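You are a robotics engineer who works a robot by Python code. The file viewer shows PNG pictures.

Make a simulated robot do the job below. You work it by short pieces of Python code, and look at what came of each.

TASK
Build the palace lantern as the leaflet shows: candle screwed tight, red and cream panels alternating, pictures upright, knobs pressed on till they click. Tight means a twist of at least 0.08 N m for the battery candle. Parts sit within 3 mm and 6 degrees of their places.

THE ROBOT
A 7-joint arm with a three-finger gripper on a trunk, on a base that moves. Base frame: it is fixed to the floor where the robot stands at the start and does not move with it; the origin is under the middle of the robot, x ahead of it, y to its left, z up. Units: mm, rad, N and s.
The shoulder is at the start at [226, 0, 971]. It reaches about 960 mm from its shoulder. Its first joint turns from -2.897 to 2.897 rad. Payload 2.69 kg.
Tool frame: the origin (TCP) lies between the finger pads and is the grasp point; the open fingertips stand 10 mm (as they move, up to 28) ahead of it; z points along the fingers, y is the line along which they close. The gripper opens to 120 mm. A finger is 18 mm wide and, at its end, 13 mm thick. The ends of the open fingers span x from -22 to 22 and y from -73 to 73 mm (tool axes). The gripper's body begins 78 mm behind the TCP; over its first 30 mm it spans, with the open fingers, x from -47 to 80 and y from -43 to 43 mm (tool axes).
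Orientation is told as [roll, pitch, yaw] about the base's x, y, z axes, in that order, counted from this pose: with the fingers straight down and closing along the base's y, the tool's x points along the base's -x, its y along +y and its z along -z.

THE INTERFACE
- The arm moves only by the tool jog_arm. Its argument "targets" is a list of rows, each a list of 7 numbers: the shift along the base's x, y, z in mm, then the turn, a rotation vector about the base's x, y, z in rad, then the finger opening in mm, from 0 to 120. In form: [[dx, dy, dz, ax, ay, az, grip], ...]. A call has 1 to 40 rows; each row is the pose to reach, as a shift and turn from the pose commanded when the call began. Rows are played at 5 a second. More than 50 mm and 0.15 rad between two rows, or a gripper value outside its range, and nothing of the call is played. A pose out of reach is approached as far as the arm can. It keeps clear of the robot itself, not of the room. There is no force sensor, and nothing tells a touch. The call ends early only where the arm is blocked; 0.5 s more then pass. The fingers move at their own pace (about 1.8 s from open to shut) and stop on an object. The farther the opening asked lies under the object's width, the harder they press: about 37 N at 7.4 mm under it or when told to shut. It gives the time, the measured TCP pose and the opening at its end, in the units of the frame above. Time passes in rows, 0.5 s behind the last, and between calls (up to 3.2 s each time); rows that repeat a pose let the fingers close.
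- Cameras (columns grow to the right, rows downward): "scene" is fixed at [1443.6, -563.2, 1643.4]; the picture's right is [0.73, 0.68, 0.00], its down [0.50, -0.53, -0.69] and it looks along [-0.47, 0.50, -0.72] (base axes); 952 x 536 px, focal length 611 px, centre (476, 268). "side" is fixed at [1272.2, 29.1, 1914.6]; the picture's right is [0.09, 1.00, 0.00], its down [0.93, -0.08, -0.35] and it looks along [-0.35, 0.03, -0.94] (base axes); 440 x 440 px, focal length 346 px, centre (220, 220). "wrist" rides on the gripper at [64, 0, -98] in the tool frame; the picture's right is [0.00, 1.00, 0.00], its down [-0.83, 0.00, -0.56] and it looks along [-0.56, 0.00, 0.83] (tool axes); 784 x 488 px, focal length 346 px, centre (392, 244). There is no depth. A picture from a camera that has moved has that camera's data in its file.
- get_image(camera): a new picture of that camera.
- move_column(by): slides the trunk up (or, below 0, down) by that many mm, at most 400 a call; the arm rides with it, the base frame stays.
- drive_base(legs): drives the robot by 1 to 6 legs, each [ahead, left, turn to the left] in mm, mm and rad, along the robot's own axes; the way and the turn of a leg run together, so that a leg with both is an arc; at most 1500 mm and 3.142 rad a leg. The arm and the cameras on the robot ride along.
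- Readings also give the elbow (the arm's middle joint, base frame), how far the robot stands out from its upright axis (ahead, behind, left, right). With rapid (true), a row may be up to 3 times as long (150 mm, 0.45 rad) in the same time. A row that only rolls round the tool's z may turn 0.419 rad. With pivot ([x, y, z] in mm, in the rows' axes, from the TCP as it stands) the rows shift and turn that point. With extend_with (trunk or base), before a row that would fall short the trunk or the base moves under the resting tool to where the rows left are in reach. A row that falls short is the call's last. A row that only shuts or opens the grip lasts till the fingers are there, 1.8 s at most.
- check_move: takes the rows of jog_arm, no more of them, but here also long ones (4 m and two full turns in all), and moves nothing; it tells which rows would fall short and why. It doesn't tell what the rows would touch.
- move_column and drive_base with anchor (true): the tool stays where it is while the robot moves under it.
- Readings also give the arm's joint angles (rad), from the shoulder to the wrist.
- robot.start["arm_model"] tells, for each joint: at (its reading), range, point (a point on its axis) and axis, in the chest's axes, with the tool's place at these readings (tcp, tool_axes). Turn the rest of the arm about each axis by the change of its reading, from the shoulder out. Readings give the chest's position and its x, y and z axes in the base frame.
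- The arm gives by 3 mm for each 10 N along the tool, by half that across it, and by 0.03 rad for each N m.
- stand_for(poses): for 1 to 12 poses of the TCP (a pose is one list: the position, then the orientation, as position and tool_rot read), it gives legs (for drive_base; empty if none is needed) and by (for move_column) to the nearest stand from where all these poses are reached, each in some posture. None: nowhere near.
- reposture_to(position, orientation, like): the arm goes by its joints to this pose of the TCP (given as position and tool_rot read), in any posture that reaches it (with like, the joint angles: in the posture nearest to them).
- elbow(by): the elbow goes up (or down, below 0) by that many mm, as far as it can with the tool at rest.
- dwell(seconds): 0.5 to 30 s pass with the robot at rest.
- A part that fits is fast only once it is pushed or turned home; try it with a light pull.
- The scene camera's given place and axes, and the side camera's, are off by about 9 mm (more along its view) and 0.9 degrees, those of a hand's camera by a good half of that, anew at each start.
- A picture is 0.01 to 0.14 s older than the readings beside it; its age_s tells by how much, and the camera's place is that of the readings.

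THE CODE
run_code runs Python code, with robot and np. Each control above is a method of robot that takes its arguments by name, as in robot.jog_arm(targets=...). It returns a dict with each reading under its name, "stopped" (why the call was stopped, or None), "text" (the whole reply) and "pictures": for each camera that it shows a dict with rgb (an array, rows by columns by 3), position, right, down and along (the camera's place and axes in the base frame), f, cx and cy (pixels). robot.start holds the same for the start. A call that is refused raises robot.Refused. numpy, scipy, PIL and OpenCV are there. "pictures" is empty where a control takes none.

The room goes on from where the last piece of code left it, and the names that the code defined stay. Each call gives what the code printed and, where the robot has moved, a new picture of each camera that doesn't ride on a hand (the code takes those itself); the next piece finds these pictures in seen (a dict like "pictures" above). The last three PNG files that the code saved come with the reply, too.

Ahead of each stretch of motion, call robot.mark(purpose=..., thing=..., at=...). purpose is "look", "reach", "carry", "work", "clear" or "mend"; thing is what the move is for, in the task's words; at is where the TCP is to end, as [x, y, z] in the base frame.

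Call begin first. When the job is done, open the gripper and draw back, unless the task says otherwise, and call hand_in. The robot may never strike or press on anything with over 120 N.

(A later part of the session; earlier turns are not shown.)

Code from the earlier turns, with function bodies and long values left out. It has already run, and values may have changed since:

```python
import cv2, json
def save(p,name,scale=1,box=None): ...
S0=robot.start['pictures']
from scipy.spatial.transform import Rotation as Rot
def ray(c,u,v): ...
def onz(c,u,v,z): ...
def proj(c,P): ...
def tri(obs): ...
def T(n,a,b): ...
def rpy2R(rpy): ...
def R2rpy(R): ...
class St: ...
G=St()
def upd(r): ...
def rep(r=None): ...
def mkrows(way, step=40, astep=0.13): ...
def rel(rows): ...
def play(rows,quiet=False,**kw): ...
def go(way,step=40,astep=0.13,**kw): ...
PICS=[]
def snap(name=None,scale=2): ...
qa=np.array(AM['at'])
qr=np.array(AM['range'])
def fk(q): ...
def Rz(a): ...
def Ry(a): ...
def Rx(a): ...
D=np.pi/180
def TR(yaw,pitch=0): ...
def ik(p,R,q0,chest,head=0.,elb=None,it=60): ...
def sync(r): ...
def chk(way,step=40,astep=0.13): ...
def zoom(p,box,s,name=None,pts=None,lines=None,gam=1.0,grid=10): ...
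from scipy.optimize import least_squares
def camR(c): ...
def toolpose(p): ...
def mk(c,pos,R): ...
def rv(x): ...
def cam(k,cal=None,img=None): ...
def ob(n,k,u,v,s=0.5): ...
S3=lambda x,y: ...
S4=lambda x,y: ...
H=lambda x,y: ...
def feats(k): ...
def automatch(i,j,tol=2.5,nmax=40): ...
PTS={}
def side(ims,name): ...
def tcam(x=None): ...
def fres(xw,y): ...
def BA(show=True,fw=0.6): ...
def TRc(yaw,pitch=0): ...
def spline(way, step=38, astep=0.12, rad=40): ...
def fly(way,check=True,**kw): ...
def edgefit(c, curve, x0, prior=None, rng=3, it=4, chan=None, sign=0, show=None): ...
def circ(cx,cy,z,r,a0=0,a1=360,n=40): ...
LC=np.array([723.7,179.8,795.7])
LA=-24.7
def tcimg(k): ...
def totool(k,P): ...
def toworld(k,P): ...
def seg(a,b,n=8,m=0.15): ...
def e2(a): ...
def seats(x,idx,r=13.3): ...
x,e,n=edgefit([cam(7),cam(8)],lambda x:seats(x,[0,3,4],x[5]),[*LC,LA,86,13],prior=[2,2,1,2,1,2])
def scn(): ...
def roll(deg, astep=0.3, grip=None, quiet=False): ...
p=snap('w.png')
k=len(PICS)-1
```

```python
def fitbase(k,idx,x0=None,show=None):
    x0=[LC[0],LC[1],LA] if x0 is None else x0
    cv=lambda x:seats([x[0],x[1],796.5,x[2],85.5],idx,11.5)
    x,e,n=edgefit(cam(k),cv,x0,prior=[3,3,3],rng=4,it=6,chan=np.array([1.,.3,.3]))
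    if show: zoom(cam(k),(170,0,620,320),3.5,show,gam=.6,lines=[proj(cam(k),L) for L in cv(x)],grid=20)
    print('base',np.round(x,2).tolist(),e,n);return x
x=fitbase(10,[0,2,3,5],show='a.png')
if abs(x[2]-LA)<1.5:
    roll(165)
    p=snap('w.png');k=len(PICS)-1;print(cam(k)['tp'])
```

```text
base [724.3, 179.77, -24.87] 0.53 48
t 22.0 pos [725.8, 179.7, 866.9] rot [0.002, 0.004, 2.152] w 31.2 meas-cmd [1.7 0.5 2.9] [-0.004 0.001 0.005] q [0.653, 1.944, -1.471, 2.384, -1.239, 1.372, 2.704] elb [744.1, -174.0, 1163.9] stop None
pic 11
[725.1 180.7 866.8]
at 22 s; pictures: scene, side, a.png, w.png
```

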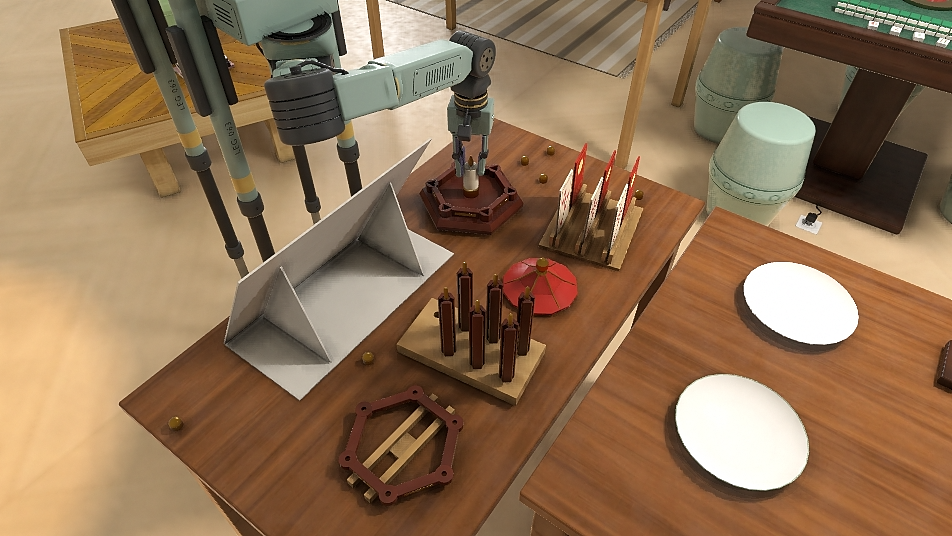

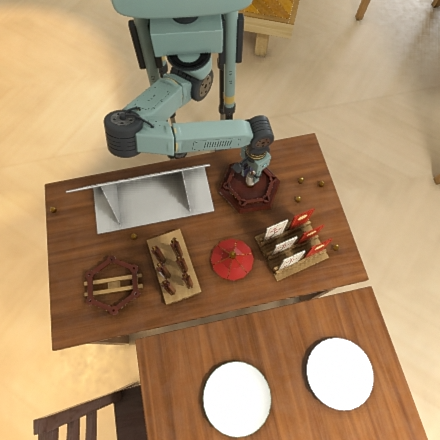

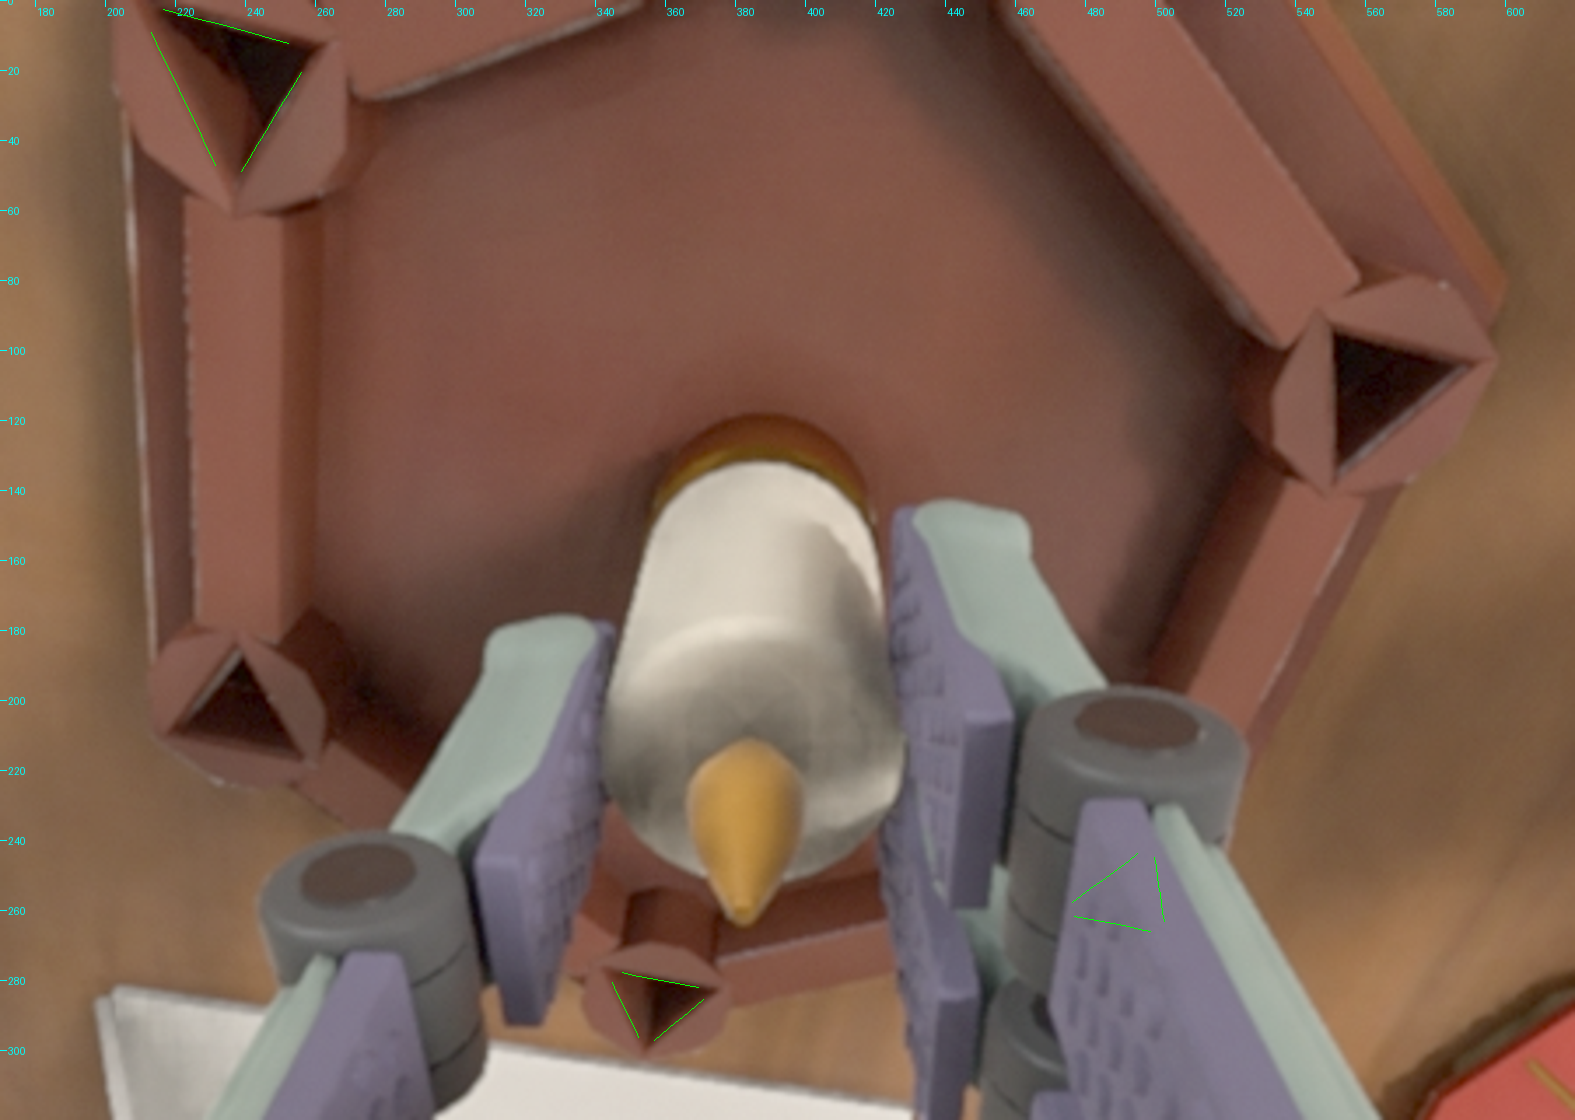

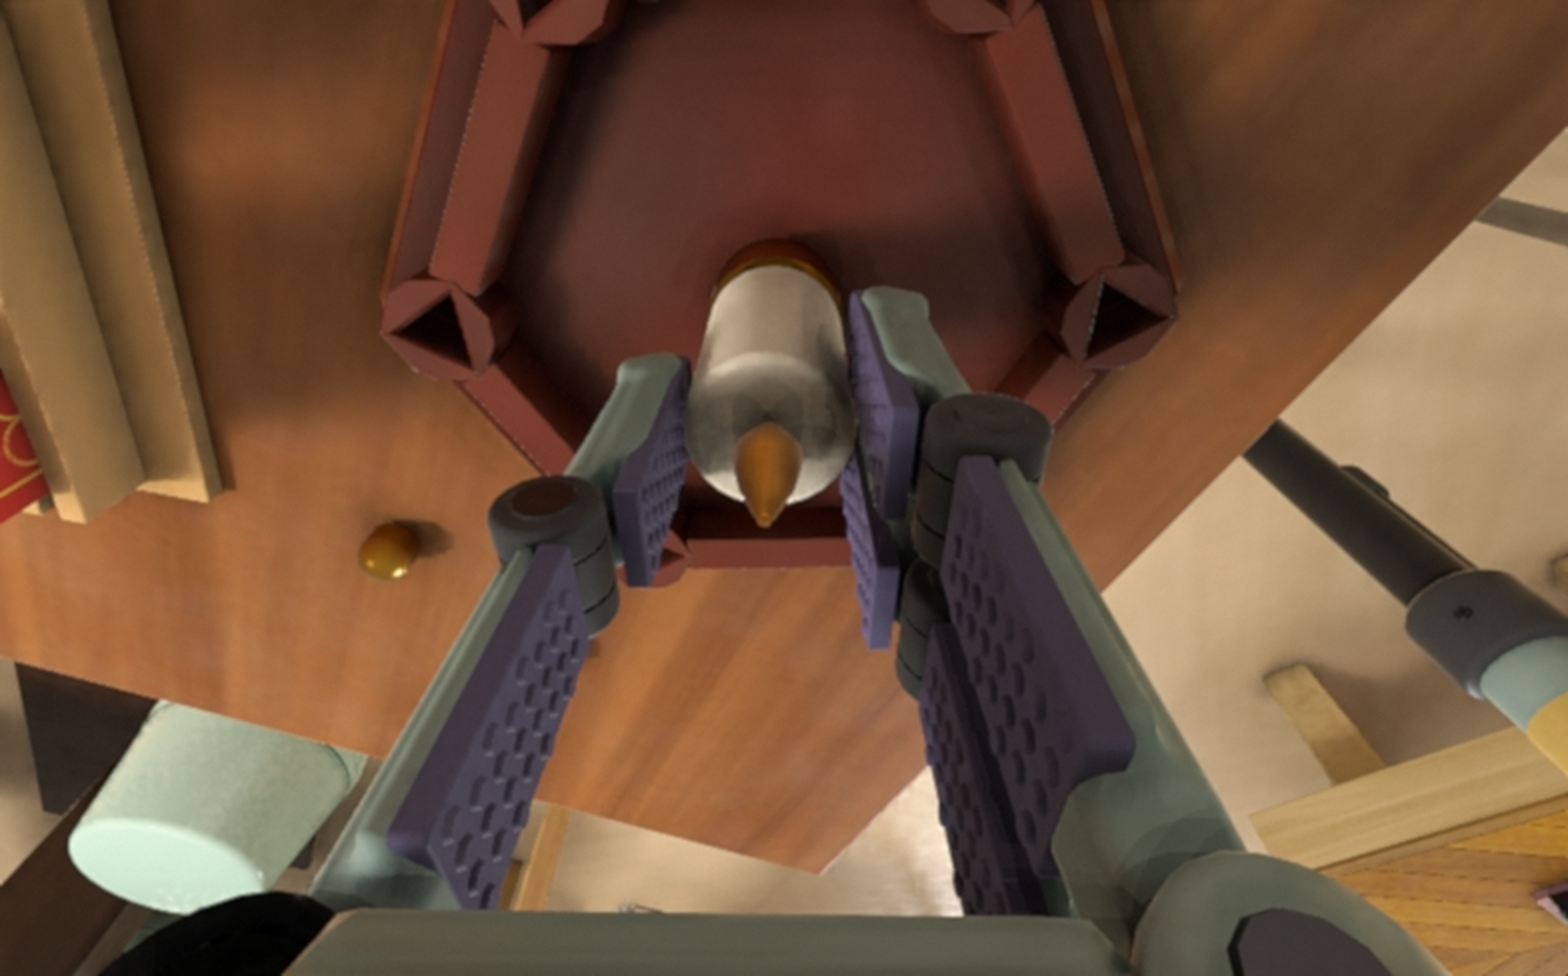

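```python
def vis(k):
    o=[]
    for i in range(6):
        u_,v_=proj(cam(k),LC+85.5*e2(LA+60*i))
        if 15<v_<230 and not(240<u_<530 and v_>130): o.append(i)
    return o
x=fitbase(11,vis(11));print(vis(11))
def rollrows(R,p,deg,astep,g0,g1=None):
    n=int(np.ceil(abs(deg*D)/astep));g1=g0 if g1 is None else g1
    return [(p.copy(),R@Rz(deg*D*i/n),g0+(g1-g0)*i/n) for i in range(1,n+1)]
def playlong(rows,quiet=False):
    # rows with a turn of more than half a circle: the rotation vector is kept continuous
    T=[];prev=np.zeros(3)
    for p,R,g in rows:
        v=Rot.from_matrix(R@G.R.T).as_rotvec();a=np.linalg.norm(v)
        if a>1e-6:
            c=[v,v*(1-2*np.pi/a)];v=min(c,key=lambda z:np.linalg.norm(z-prev))
        prev=v;T.append([*map(float,p-G.p),*map(float,v),float(g)])
    r=robot.jog_arm(targets=T);G.p,G.R,G.grip=rows[-1][0].copy(),rows[-1][1].copy(),rows[-1][2];upd(r)
    if r['stopped'] or 'out of reach' in r['text']: print('STOPPED',r['text'])
    if not quiet: rep()
    return r
if abs(x[2]-LA)<1.5:
    pp=G.p+[0,0,0]
    rows=[(pp,G.R,46.)]+rollrows(G.R,pp,-315,0.41,46.)
    playlong(rows)
    p=snap('w.png')
```

```text
base [724.38, 181.14, -25.26] 0.25 51
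[1, 4]
STOPPED clock: 25.8
position: [728.2, 177.3, 867.4]
tool_rot: [0.011, -0.016, -0.856]
width: 46.0
joint angles: [0.616, 1.669, -1.365, 2.391, -1.37, 1.649, -0.492]
elbow: [770.0, -177.8, 1072.4]
joints allow a turn about the tool's z of: [3.665, -2.443]
trunk travel left (down, up): [-606.0, 7.0]
robot x, y, heading: [230.1, 1.4, -0.0]
stands out: [605.0, 306.0, 306.0, 306.0]
chest position: [355.2, -0.2, 1028.9]
chest axes: [[1.0, 0.0002, -0.0003], [-0.0002, 1.0, 0.0], [0.0003, 0.0, 1.0]]
stopped in row 11: the arm was blocked; the commanded pose is now the measured one
t 25.8 pos [728.2, 177.3, 867.4] rot [0.011, -0.016, -0.856] w 46.0 meas-cmd [ 4.1 -1.9  3.4] [0.020 -0.015 -2.217] q [0.616, 1.669, -1.365, 2.391, -1.37, 1.649, -0.492] elb [770.0, -177.8, 1072.4] stop stopped in row 11: the arm was blocked; the commanded pose is now the measured one
pic 12
at 26 s; pictures: scene, side, w.png
```

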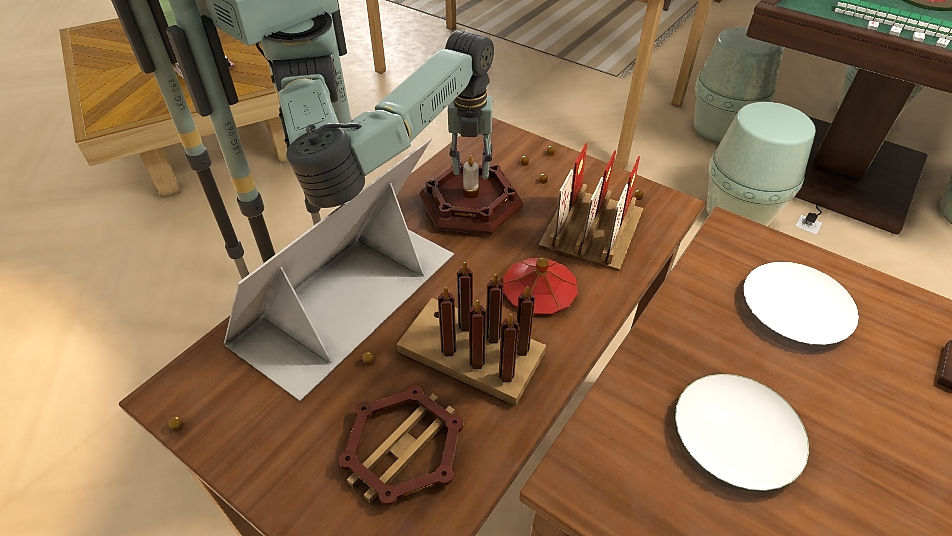

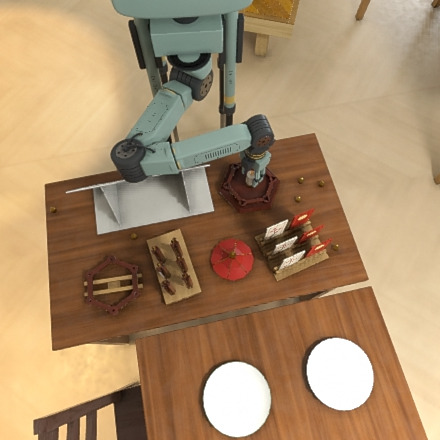

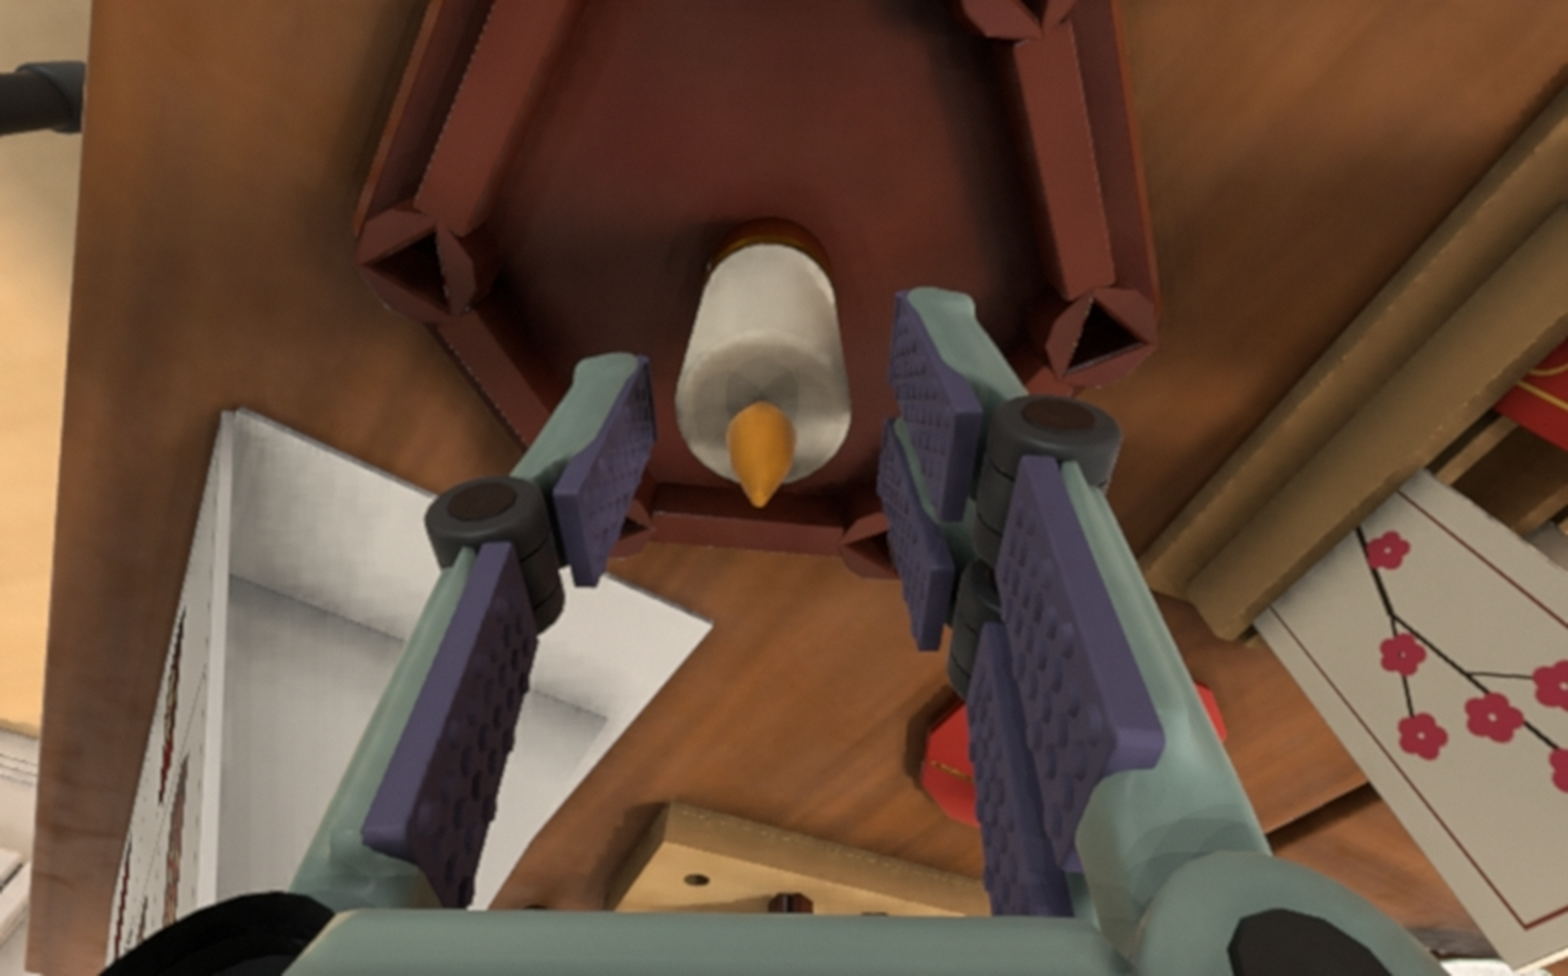

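```python
G.p=G.mp.copy();G.R=G.mR.copy()
robot.mark(purpose='mend',thing='battery candle',at=[728,177,867])
upd(robot.elbow(by=80));rep()
s1=scn()
a=S0['scene']['rgb'].astype(float);b=s1['rgb'].astype(float)
side([zoom(S0['scene'],(210,130,470,410),3,grid=20),zoom(s1,(210,130,470,410),3,grid=20)],'a.png')
g=lambda x:cv2.cvtColor(x.astype(np.uint8),cv2.COLOR_RGB2GRAY).astype(np.float32)
print('leaflet shift px',cv2.phaseCorrelate(g(a)[290:410,215:345],g(b)[290:410,215:345]))
```

```text
t 26.7 pos [727.7, 177.0, 867.7] rot [0.009, -0.018, -0.856] w 46.0 meas-cmd [-0.5 -0.3  0.3] [-0.003 0.000 -0.000] q [0.653, 1.899, -1.449, 2.393, -1.278, 1.424, -0.548] elb [746.7, -178.6, 1148.1] stop None
leaflet shift px ((0.6893399017354511, 0.35222547074530297), 0.8161781866756487)
at 27 s; pictures: scene, side, a.png
```

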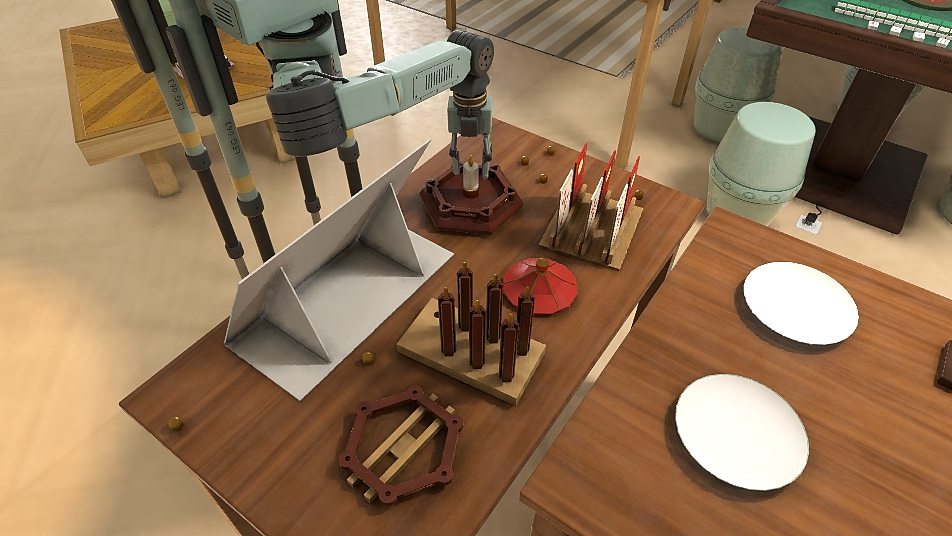

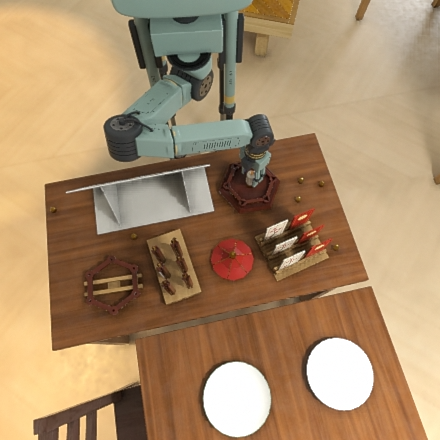

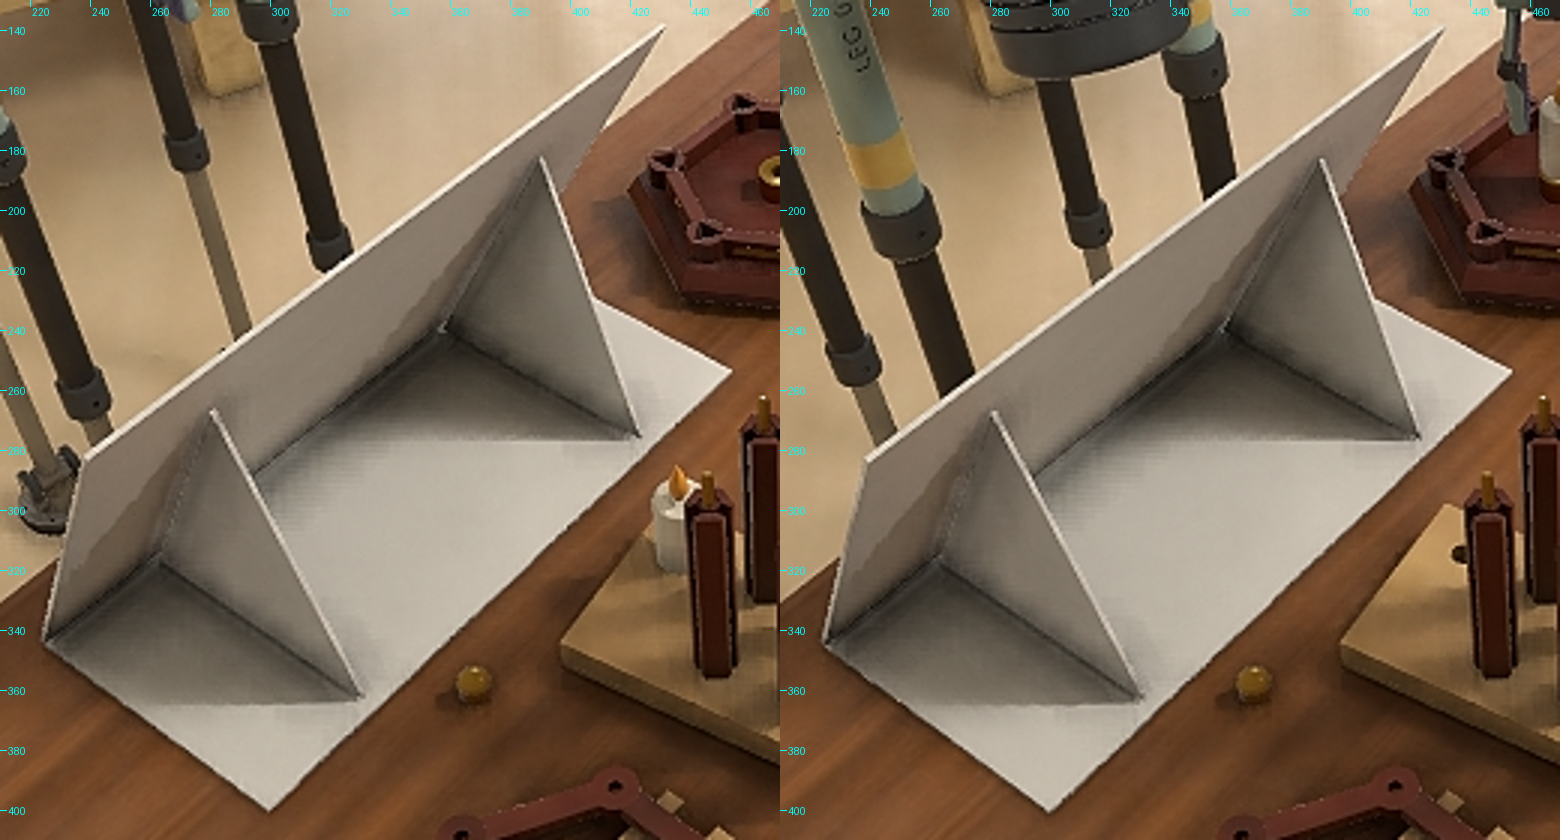

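```python
def simrows(q,rows,chest,par,head=0.):
    k,m,kr,w7=par;q=np.array(q,float);Rc=Rz(head);out=[]
    t0,Rt0,_,_=fk(q);p0=Rc@t0+chest;Ra=Rc@Rt0;Wi=np.array([1,1,1,1,1,1,w7])
    for p1,R1,_ in rows:
        v=Rot.from_matrix(R1@Ra.T).as_rotvec()
        for s in (.5,1.):
            p=Rc.T@(p0+(p1-p0)*s-chest);R=Rc.T@rv(v*s)@Ra
            for it in range(3):
                t,Rt,pts,axs=fk(q)
                e=np.r_[(p-t)/300,Rot.from_matrix(R@Rt.T).as_rotvec()];J=np.vstack([np.cross(axs,t-pts).T/300,axs.T])
                Jp=(Wi[:,None]*J.T)@np.linalg.inv((J*Wi)@J.T+1e-6*np.eye(6));dq=Jp@e
                if it==0:
                    g=k*(np.maximum(0,qr[:,0]+m-q)-np.maximum(0,q-qr[:,1]+m))+kr*(qa-q)*[1,1,1,1,1,1,0]
                    dq+=(np.eye(7)-Jp@J)@g
                q=q+np.clip(dq,-.5,.5)
            out.append(q.copy())
        p0,Ra=p1,R1
    return np.array(out)
ch=np.array([356,0,1029.])
def lin(q,p1,R1,n):
    t,R,_,_=fk(q);t=t+ch;v=Rot.from_matrix(R1@R.T).as_rotvec();return [(t+(np.array(p1)-t)*i/n,rv(v*i/n)@R,0) for i in range(1,n+1)]
def rl(q,deg,n):
    t,R,_,_=fk(q);return [(t+ch,R@Rz(deg*D*i/n),0) for i in range(1,n+1)]
Qd=dict(a=[1.574,1.96,-0.899,1.894,-0.927,2.011,-2.536],b=[1.157,1.89,-1.211,1.744,-1.178,1.85,-2.7],c=[1.187,1.728,-1.408,1.901,-1.368,1.676,-2.665],c2=[1.201,2.094,-1.663,1.899,-1.091,1.335,-2.787],d=[1.187,1.878,-1.674,1.932,-1.314,1.37,-2.698],e=[0.778,1.897,-1.304,2.082,-1.164,1.628,-2.567],f=[0.627,1.855,-1.246,2.302,-1.147,1.611,-2.717],f2=[0.702,2.093,-1.325,2.3,-1.026,1.395,-2.833],g=[0.649,1.852,-1.4,2.377,-1.255,1.482,-2.761],h=[0.644,1.84,-1.436,2.384,-1.286,1.466,-2.756],i=[0.651,1.899,-1.452,2.386,-1.262,1.414,-0.161],j=[0.653,1.944,-1.471,2.384,-1.239,1.372,2.704],k=[0.616,1.669,-1.365,2.391,-1.37,1.649,-0.492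])
def to(a,b,n): t,R,_,_=fk(Qd[b]);return (a,b,lin(Qd[a],t+ch,R,n))
cases=[to('a','b',7),to('b','c',4),to('c2','d',5),to('d','e',10),to('e','f',6),to('f2','g',2),to('g','h',4),('h','i',rl(Qd['h'],150,9)),('i','j',rl(Qd['i'],165,10)),('j','k',rl(Qd['j'],-183,8))]
def rs(par): return np.array([simrows(Qd[a],rows,ch,par)[-1][1]-Qd[b][1] for a,b,rows in cases])
for x0 in ([.5,.3,.0,1],[.2,.5,.02,2]):
    s=least_squares(rs,x0,bounds=([0,.05,-.01,.3],[2,1.2,.3,20]),max_nfev=25);print(np.round(s.x,3).tolist(),np.round(s.fun,3).tolist())
```

```text
[0.698, 0.296, -0.005, 1.457] [0.063, 0.053, -0.021, 0.011, 0.004, 0.021, -0.019, 0.019, -0.027, -0.001]
[0.685, 0.296, -0.005, 1.445] [0.063, 0.053, -0.02, 0.012, 0.004, 0.023, -0.019, 0.021, -0.025, -0.002]
at 27 s; pictures: none, as the robot has not moved
```

```python
PAR=[0.69,0.296,-0.003,1.4]
def quad(a,b,c,d,n=30,m=20):
    s=np.linspace(0,1,n)[:,None,None];t=np.linspace(0,1,m)[None,:,None];a,b,c,d=map(np.array,(a,b,c,d))
    return ((a*(1-s)+b*s)*(1-t)+(d*(1-s)+c*s)*t).reshape(-1,3)
LFL,LFR=PTS['lfL']+[1,0,0],PTS['lfR']+[1,0,0];print(LFL,LFR)
LEAF=np.vstack([quad(LFL,LFR,[670,-398,750],[616,19,750],60,30)])
def segd(P,a,b):
    d=b-a;t=np.clip((P-a)@d/(d@d),0,1);return np.linalg.norm(P-a-t[:,None]*d,axis=1)
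def cyld(P,c,ax,r,h):
    z=(P-c)@ax;rr=np.linalg.norm(P-c-z[:,None]*ax,axis=1);return np.hypot(np.maximum(rr-r,0),np.maximum(np.abs(z)-h,0))+np.minimum(0,np.maximum(rr-r,np.abs(z)-h))
def boxd(P,t,R,lo,hi):
    q=(P-t)@R;d=np.maximum(np.array(lo)-q,q-np.array(hi));return np.linalg.norm(np.maximum(d,0),axis=1)+np.minimum(0,d.max(1))
def clear(q,chest,head=0.,P=None):
    P=LEAF if P is None else P
    t,R,pts,axs=fk(q);Rc=Rz(head);pts=pts@Rc.T+chest;axs=axs@Rc.T;t=Rc@t+chest;R=Rc@R
    E=pts[3]
    return dict(upper=segd(P,pts[1],E).min()-50,elbow=cyld(P,E,axs[3],58,60).min(),fore=min(segd(P,E,pts[4]).min()-48,segd(P,pts[4],pts[5]).min()-46),
      wrist=min(cyld(P,pts[5],axs[5],52,50).min(),segd(P,pts[5],t-R[:,2]*120).min()-48),hand=min(boxd(P,t,R,[-47,-45,-150],[47,45,-78]).min(),boxd(P,t,R,[0,-25,-130],[88,25,-78]).min(),boxd(P,t,R,[-22,-45,-78],[22,45,28]).min()))
def chestnow(): return np.array(G.last['chest position']),G.last['robot x, y, heading'][2]
def predict(rows,q=None,chest=None,head=0.,P=None,say=True):
    if chest is None: chest,head=chestnow()
    Q=simrows(G.last['joint angles'] if q is None else q,rows,chest,PAR,head)
    cs=[clear(x,chest,head,P) for x in Q];m={k:round(float(min(c[k] for c in cs))) for k in cs[0]}
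    mg=np.minimum(Q-qr[:,0],qr[:,1]-Q).min(0)
    if say: print('clear',m,'limit margins',np.round(mg,2).tolist(),'end q',np.round(Q[-1],2).tolist(),'elbow',np.round(Rz(head)@fk(Q[-1])[2][3]+chest))
    return Q,m,mg
print('at the touch',clear(Qd['k'],ch))
ch2=ch+[-55,60,0];q2,err,_=ik(G.p,G.R,G.last['joint angles'],ch2)
Rv=TR(R2rpy(G.R)[2]/D);pp=np.array([724.3,179.8,862.])
Q,m,mg=predict(rollrows(Rv,pp,-135,0.41,46),q2,ch2)
Q,m,mg=predict(rollrows(Rv@Rz(-135*D),pp,315,0.3,46),Q[-1],ch2)
Q,m,mg=predict(rollrows(Rv@Rz(180*D),pp,-315,0.41,46),Q[-1],ch2)
```

```text
[ 766.5   38.6 1012.4] [ 820.3 -378.1 1014. ]
at the touch {'upper': np.float64(14.053471892312444), 'elbow': np.float64(-1.9699059686341656), 'fore': np.float64(16.053471892312444), 'wrist': np.float64(96.19269893799219), 'hand': np.float64(79.616898143401)}
clear {'upper': 85, 'elbow': 52, 'fore': 46, 'wrist': 96, 'hand': 54} limit margins [2.02, 0.34, 1.11, 0.24, 1.48, 0.38, -0.12] end q [0.82, 1.67, -1.4, 2.32, -1.38, 1.63, -3.12] elbow [ 671. -177. 1071.]
clear {'upper': 83, 'elbow': 49, 'fore': 44, 'wrist': 98, 'hand': 54} limit margins [2.01, 0.25, 1.06, 0.24, 1.48, 0.37, 0.03] end q [0.85, 1.92, -1.5, 2.32, -1.27, 1.39, 2.31] elbow [ 651. -170. 1153.]
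clear {'upper': 60, 'elbow': 27, 'fore': 28, 'wrist': 98, 'hand': 54} limit margins [2.02, 0.28, 1.08, 0.24, 1.43, 0.27, -0.1] end q [0.8, 1.56, -1.35, 2.32, -1.43, 1.74, -3.1] elbow [ 678. -173. 1033.]
at 27 s; pictures: none, as the robot has not moved
```

```python
robot.mark(purpose='mend',thing='battery candle',at=[724,180,866])
go([([724.3,179.8,866],TR(-49),60)])
r=upd(robot.drive_base(legs=[[-55,60,0]],anchor=True));print(r['text'])
print('meas-cmd',G.mp-G.p)
```

```text
t 27.5 pos [724.0, 179.6, 867.1] rot [0.001, -0.001, -0.857] w 59.9 meas-cmd [-0.3 -0.2  1.1] [-0.000 -0.001 -0.002] q [0.651, 1.888, -1.45, 2.389, -1.267, 1.421, -0.548] elb [749.1, -179.7, 1147.6] stop None
clock: 29.7
position: [723.4, 181.2, 866.1]
tool_rot: [0.001, -0.001, -0.857]
width: 59.9
joint angles: [0.843, 1.843, -1.457, 2.323, -1.295, 1.466, -0.803]
elbow: [653.4, -174.5, 1131.2]
trunk travel left (down, up): [-606.0, 7.0]
robot x, y, heading: [173.6, 59.0, -0.0]
stands out: [598.0, 306.0, 306.0, 306.0]
chest position: [300.8, 60.7, 1028.5]
chest axes: [[1.0, 0.0, 0.0], [0.0, 1.0, -0.0002], [0.0, 0.0002, 1.0]]
meas-cmd [-0.9  1.4  0.1]
at 30 s; pictures: scene, side
```

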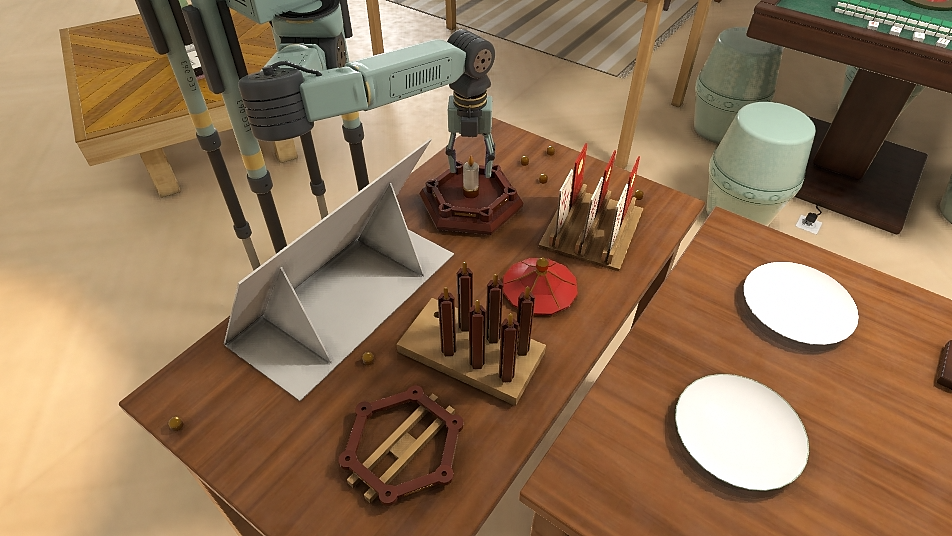

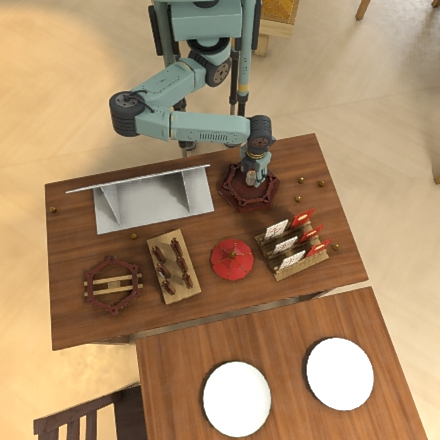

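```python
G.p=np.array([723.5,180.8,865.6])
robot.mark(purpose='work',thing='battery candle',at=[724,180,858])
rows=[(np.array([724.2,180.2,858.]),G.R,56.)];rows+=rollrows(G.R,rows[0][0],-114,0.41,56,44)
predict(rows);playlong(rows)
p=snap();k=len(PICS)-1;print(cam(k)['tp'],vis(k))
x=fitbase(k,vis(k),show='a.png')
```

```text
clear {'upper': 93, 'elbow': 59, 'fore': 48, 'wrist': 98, 'hand': 58} limit margins [2.02, 0.32, 1.09, 0.24, 1.49, 0.42, 0.24] end q [0.82, 1.7, -1.43, 2.32, -1.37, 1.58, -2.76] elbow [ 668. -177. 1082.]
t 31.4 pos [723.0, 179.2, 858.7] rot [0.005, 0.0, 1.131] w 44.0 meas-cmd [-1.2 -1.   0.7] [0.002 0.005 -0.003] q [0.82, 1.653, -1.401, 2.325, -1.389, 1.635, -2.756] elb [671.9, -178.6, 1066.6] stop None
pic 13
[723.  178.9 859.2] [0, 3]
base [724.47, 180.71, -24.89] 0.24 51
at 31 s; pictures: scene, side, a.png
```

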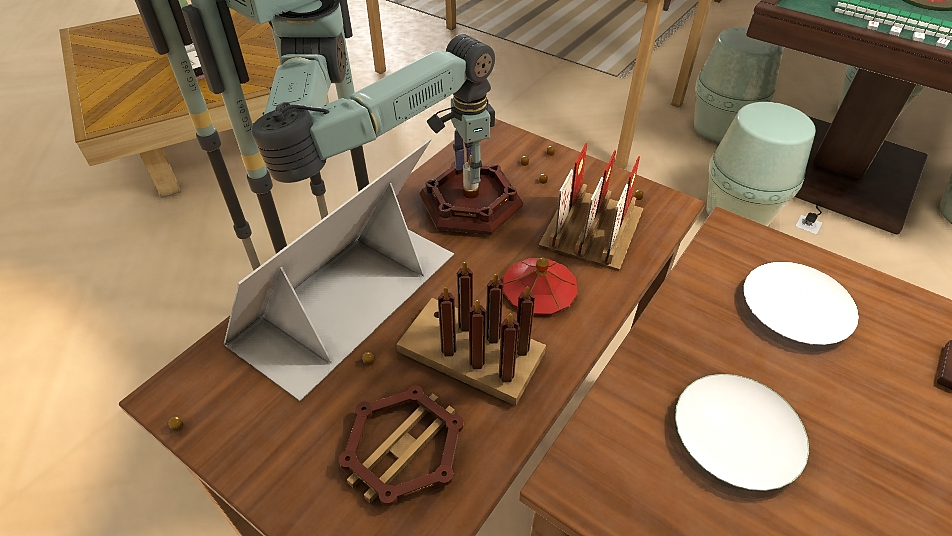

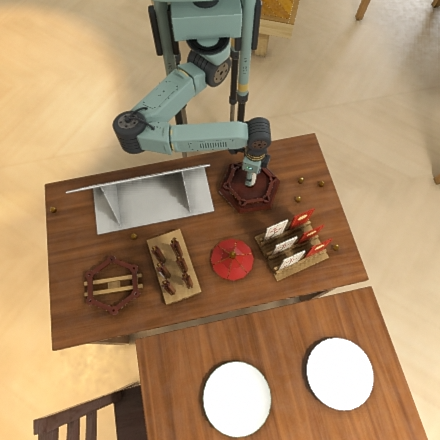

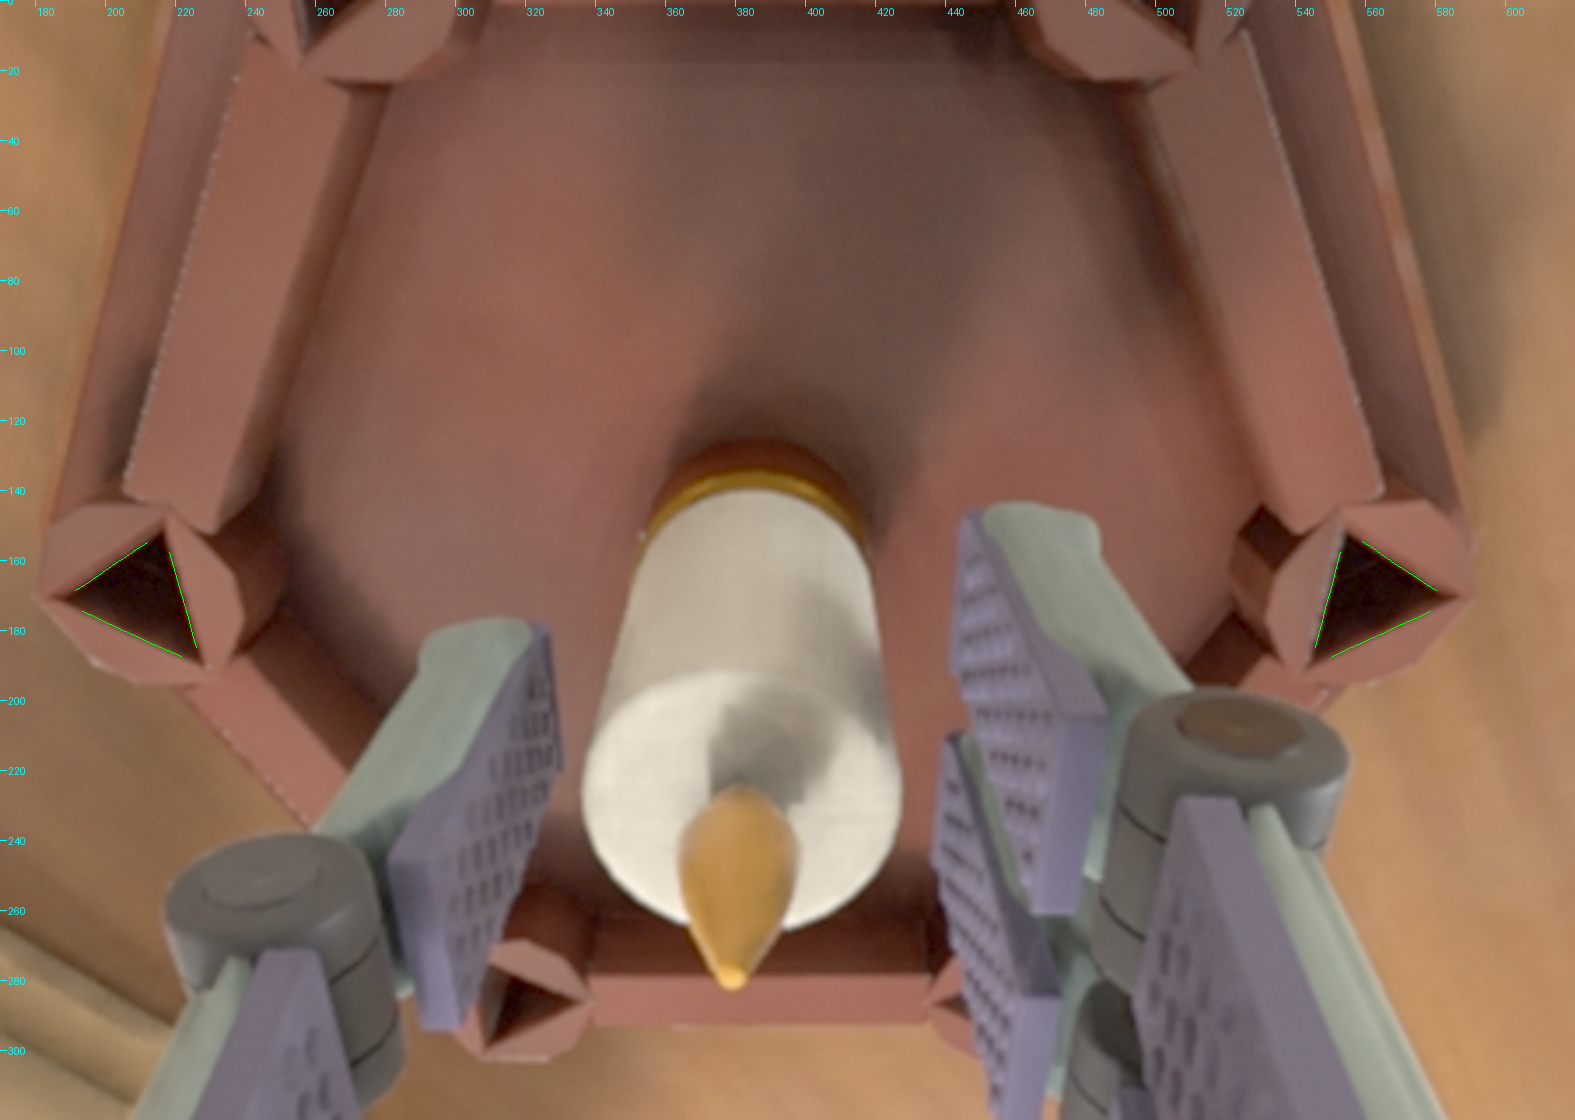

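```python
pp=np.array([725.2,181.3,858.])
rows=[(pp,G.R,40.),(pp,G.R,24.),(pp-[0,0,2.5],G.R,24.)]+rollrows(G.R,pp-[0,0,2.5],160,0.3,24.)
predict(rows);playlong(rows)
p=snap();k=len(PICS)-1;print(cam(k)['tp'],vis(k))
x=fitbase(k,vis(k),show='a.png')
```

```text
clear {'upper': 77, 'elbow': 44, 'fore': 38, 'wrist': 98, 'hand': 59} limit margins [2.03, 0.36, 1.09, 0.24, 1.46, 0.37, 0.25] end q [0.83, 1.81, -1.48, 2.32, -1.33, 1.48, 0.01] elbow [ 662. -174. 1117.]
t 34.9 pos [723.2, 179.3, 858.9] rot [-0.001, -0.005, -1.658] w 31.2 meas-cmd [-2.  -2.   3.4] [-0.005 0.001 0.000] q [0.845, 1.916, -1.515, 2.325, -1.278, 1.381, -0.023] elb [652.6, -170.2, 1153.0] stop None
pic 14
[723.5 179.1 858.8] [0, 1, 3]
base [723.76, 179.36, -25.5] 0.29 68
at 35 s; pictures: scene, side, a.png
```

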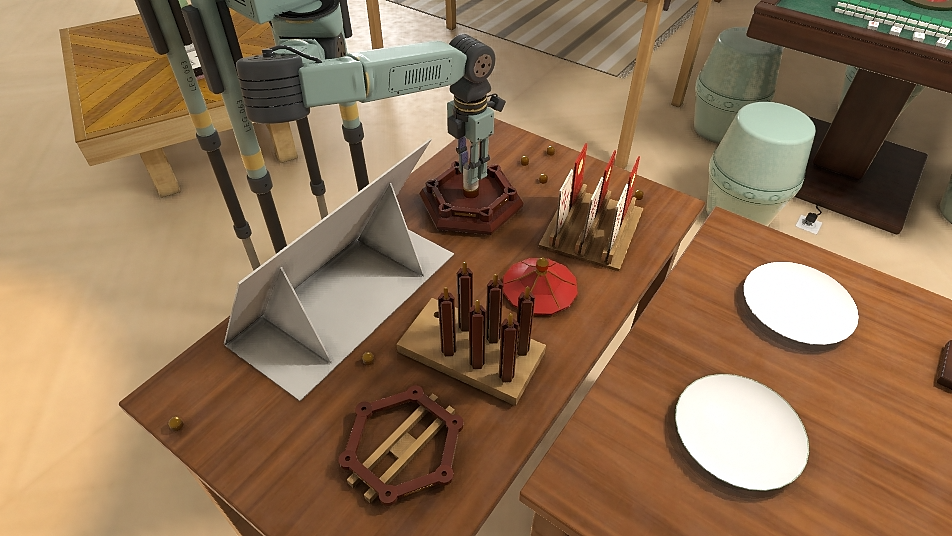

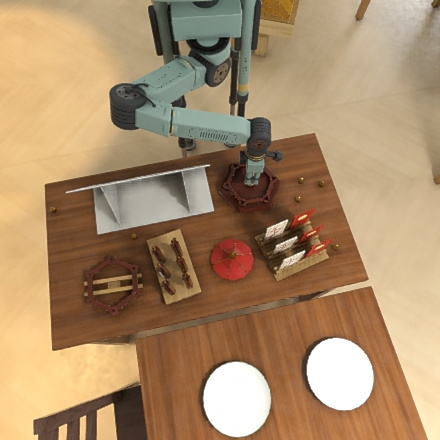

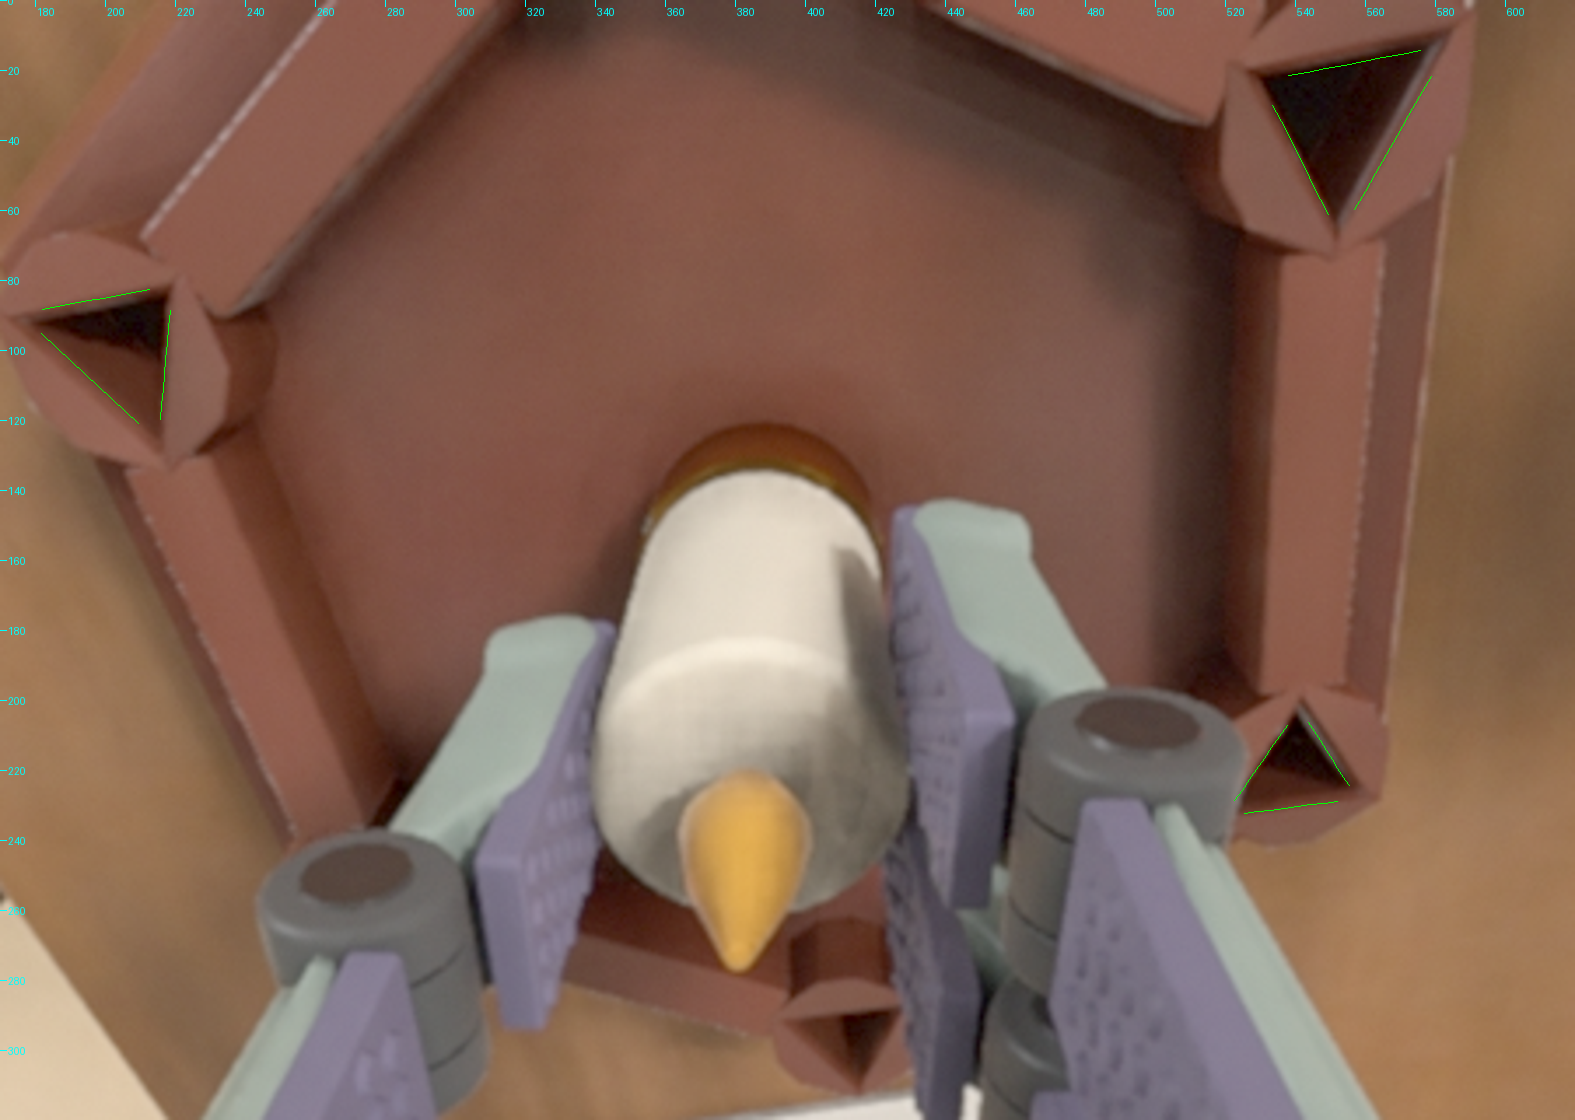

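```python
def scavg(n=4):
    ims=[scn() for _ in range(n)];o=dict(ims[0]);o['rgb']=np.mean([i['rgb'] for i in ims],0).astype(np.uint8);return o
gr=lambda x:cv2.cvtColor(np.array(x,np.uint8),cv2.COLOR_RGB2GRAY).astype(np.float32)
def shift(a,b,u,v,r=9):
    u,v=int(round(u)),int(round(v));A=gr(a['rgb'])[v-r:v+r,u-r:u+r];B=gr(b['rgb'])[v-r-5:v+r+5,u-r-5:u+r+5]
    M=np.array([[1,0,5],[0,1,5]],np.float32)
    try: c,M=cv2.findTransformECC(A,B,M,cv2.MOTION_TRANSLATION,(3,50,1e-5),None,3)
    except Exception: return np.array([np.nan,np.nan]),0
    return M[:,2]-5,c
def basemove(a,b,idx=range(6),z=796):
    c=cam('sc');A=[];y=[]
    for i in idx:
        P=np.r_[LC[:2],z]+85.5*e2(LA+60*i);uv=proj(c,P);d,cc=shift(a,b,*uv)
        if cc>0.93:
            dp=onz(c,*(uv+d),z)-P;t=85.5*e2(LA+60*i+90)*D;A+=[[1,0,t[0]],[0,1,t[1]]];y+=list(dp[:2])
    x=np.linalg.lstsq(np.array(A),np.array(y),rcond=None)[0];print('base moved dx,dy,deg',np.round(x,2).tolist(),len(y)//2);return x
s2=scavg();basemove(S0['scene'],s2);basemove(s1,s2)
for k in (7,9,10,11,13,14):
    tc=tcimg(k);z0={7:14,9:14,10:14,11:14,13:7,14:8}[k]
    xt=edgefit(tc,lambda x:[circ(x[0],x[1],x[2],16,100,160),circ(x[0],x[1],x[2],16,200,260),circ(x[0],x[1],x[2],16,-50,50)],[0,0,z0],[3,3,5],rng=4,it=6)
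    zs=totool(k,[724.2,180.1,796.5]);print(k,xt,'socket in tool',zs,'top above socket',round(zs[2]-xt[0][2],1))
side([zoom(s1,(450,145,495,205),14,gam=.7),zoom(s2,(450,145,495,205),14,gam=.7)],'a.png')
```

```text
base moved dx,dy,deg [0.6, 0.15, -0.17] 5
base moved dx,dy,deg [-0.08, 0.07, -0.03] 4
7 (array([-0.5,  0.1, 14.7]), 0.24, 111) socket in tool [  7.2   1.4 139.3] top above socket 124.6
9 (array([-3. , -0.1, 17.7]), 0.23, 103) socket in tool [-0.6  0.4 72.5] top above socket 54.8
10 (array([-0.5,  0.2, 14.8]), 0.25, 115) socket in tool [-0.  -0.3 71.3] top above socket 56.5
11 (array([-0.6, -0. , 14.8]), 0.26, 114) socket in tool [-0.3  0.9 70.3] top above socket 55.5
13 (array([-3.6, -0.9,  9.3]), 0.26, 118) socket in tool [-1.6 -0.9 62.7] top above socket 53.4
14 (array([0.7, 0.1, 6.9]), 0.25, 117) socket in tool [ 1.4  0.6 62.3] top above socket 55.4
at 35 s; pictures: a.png
```

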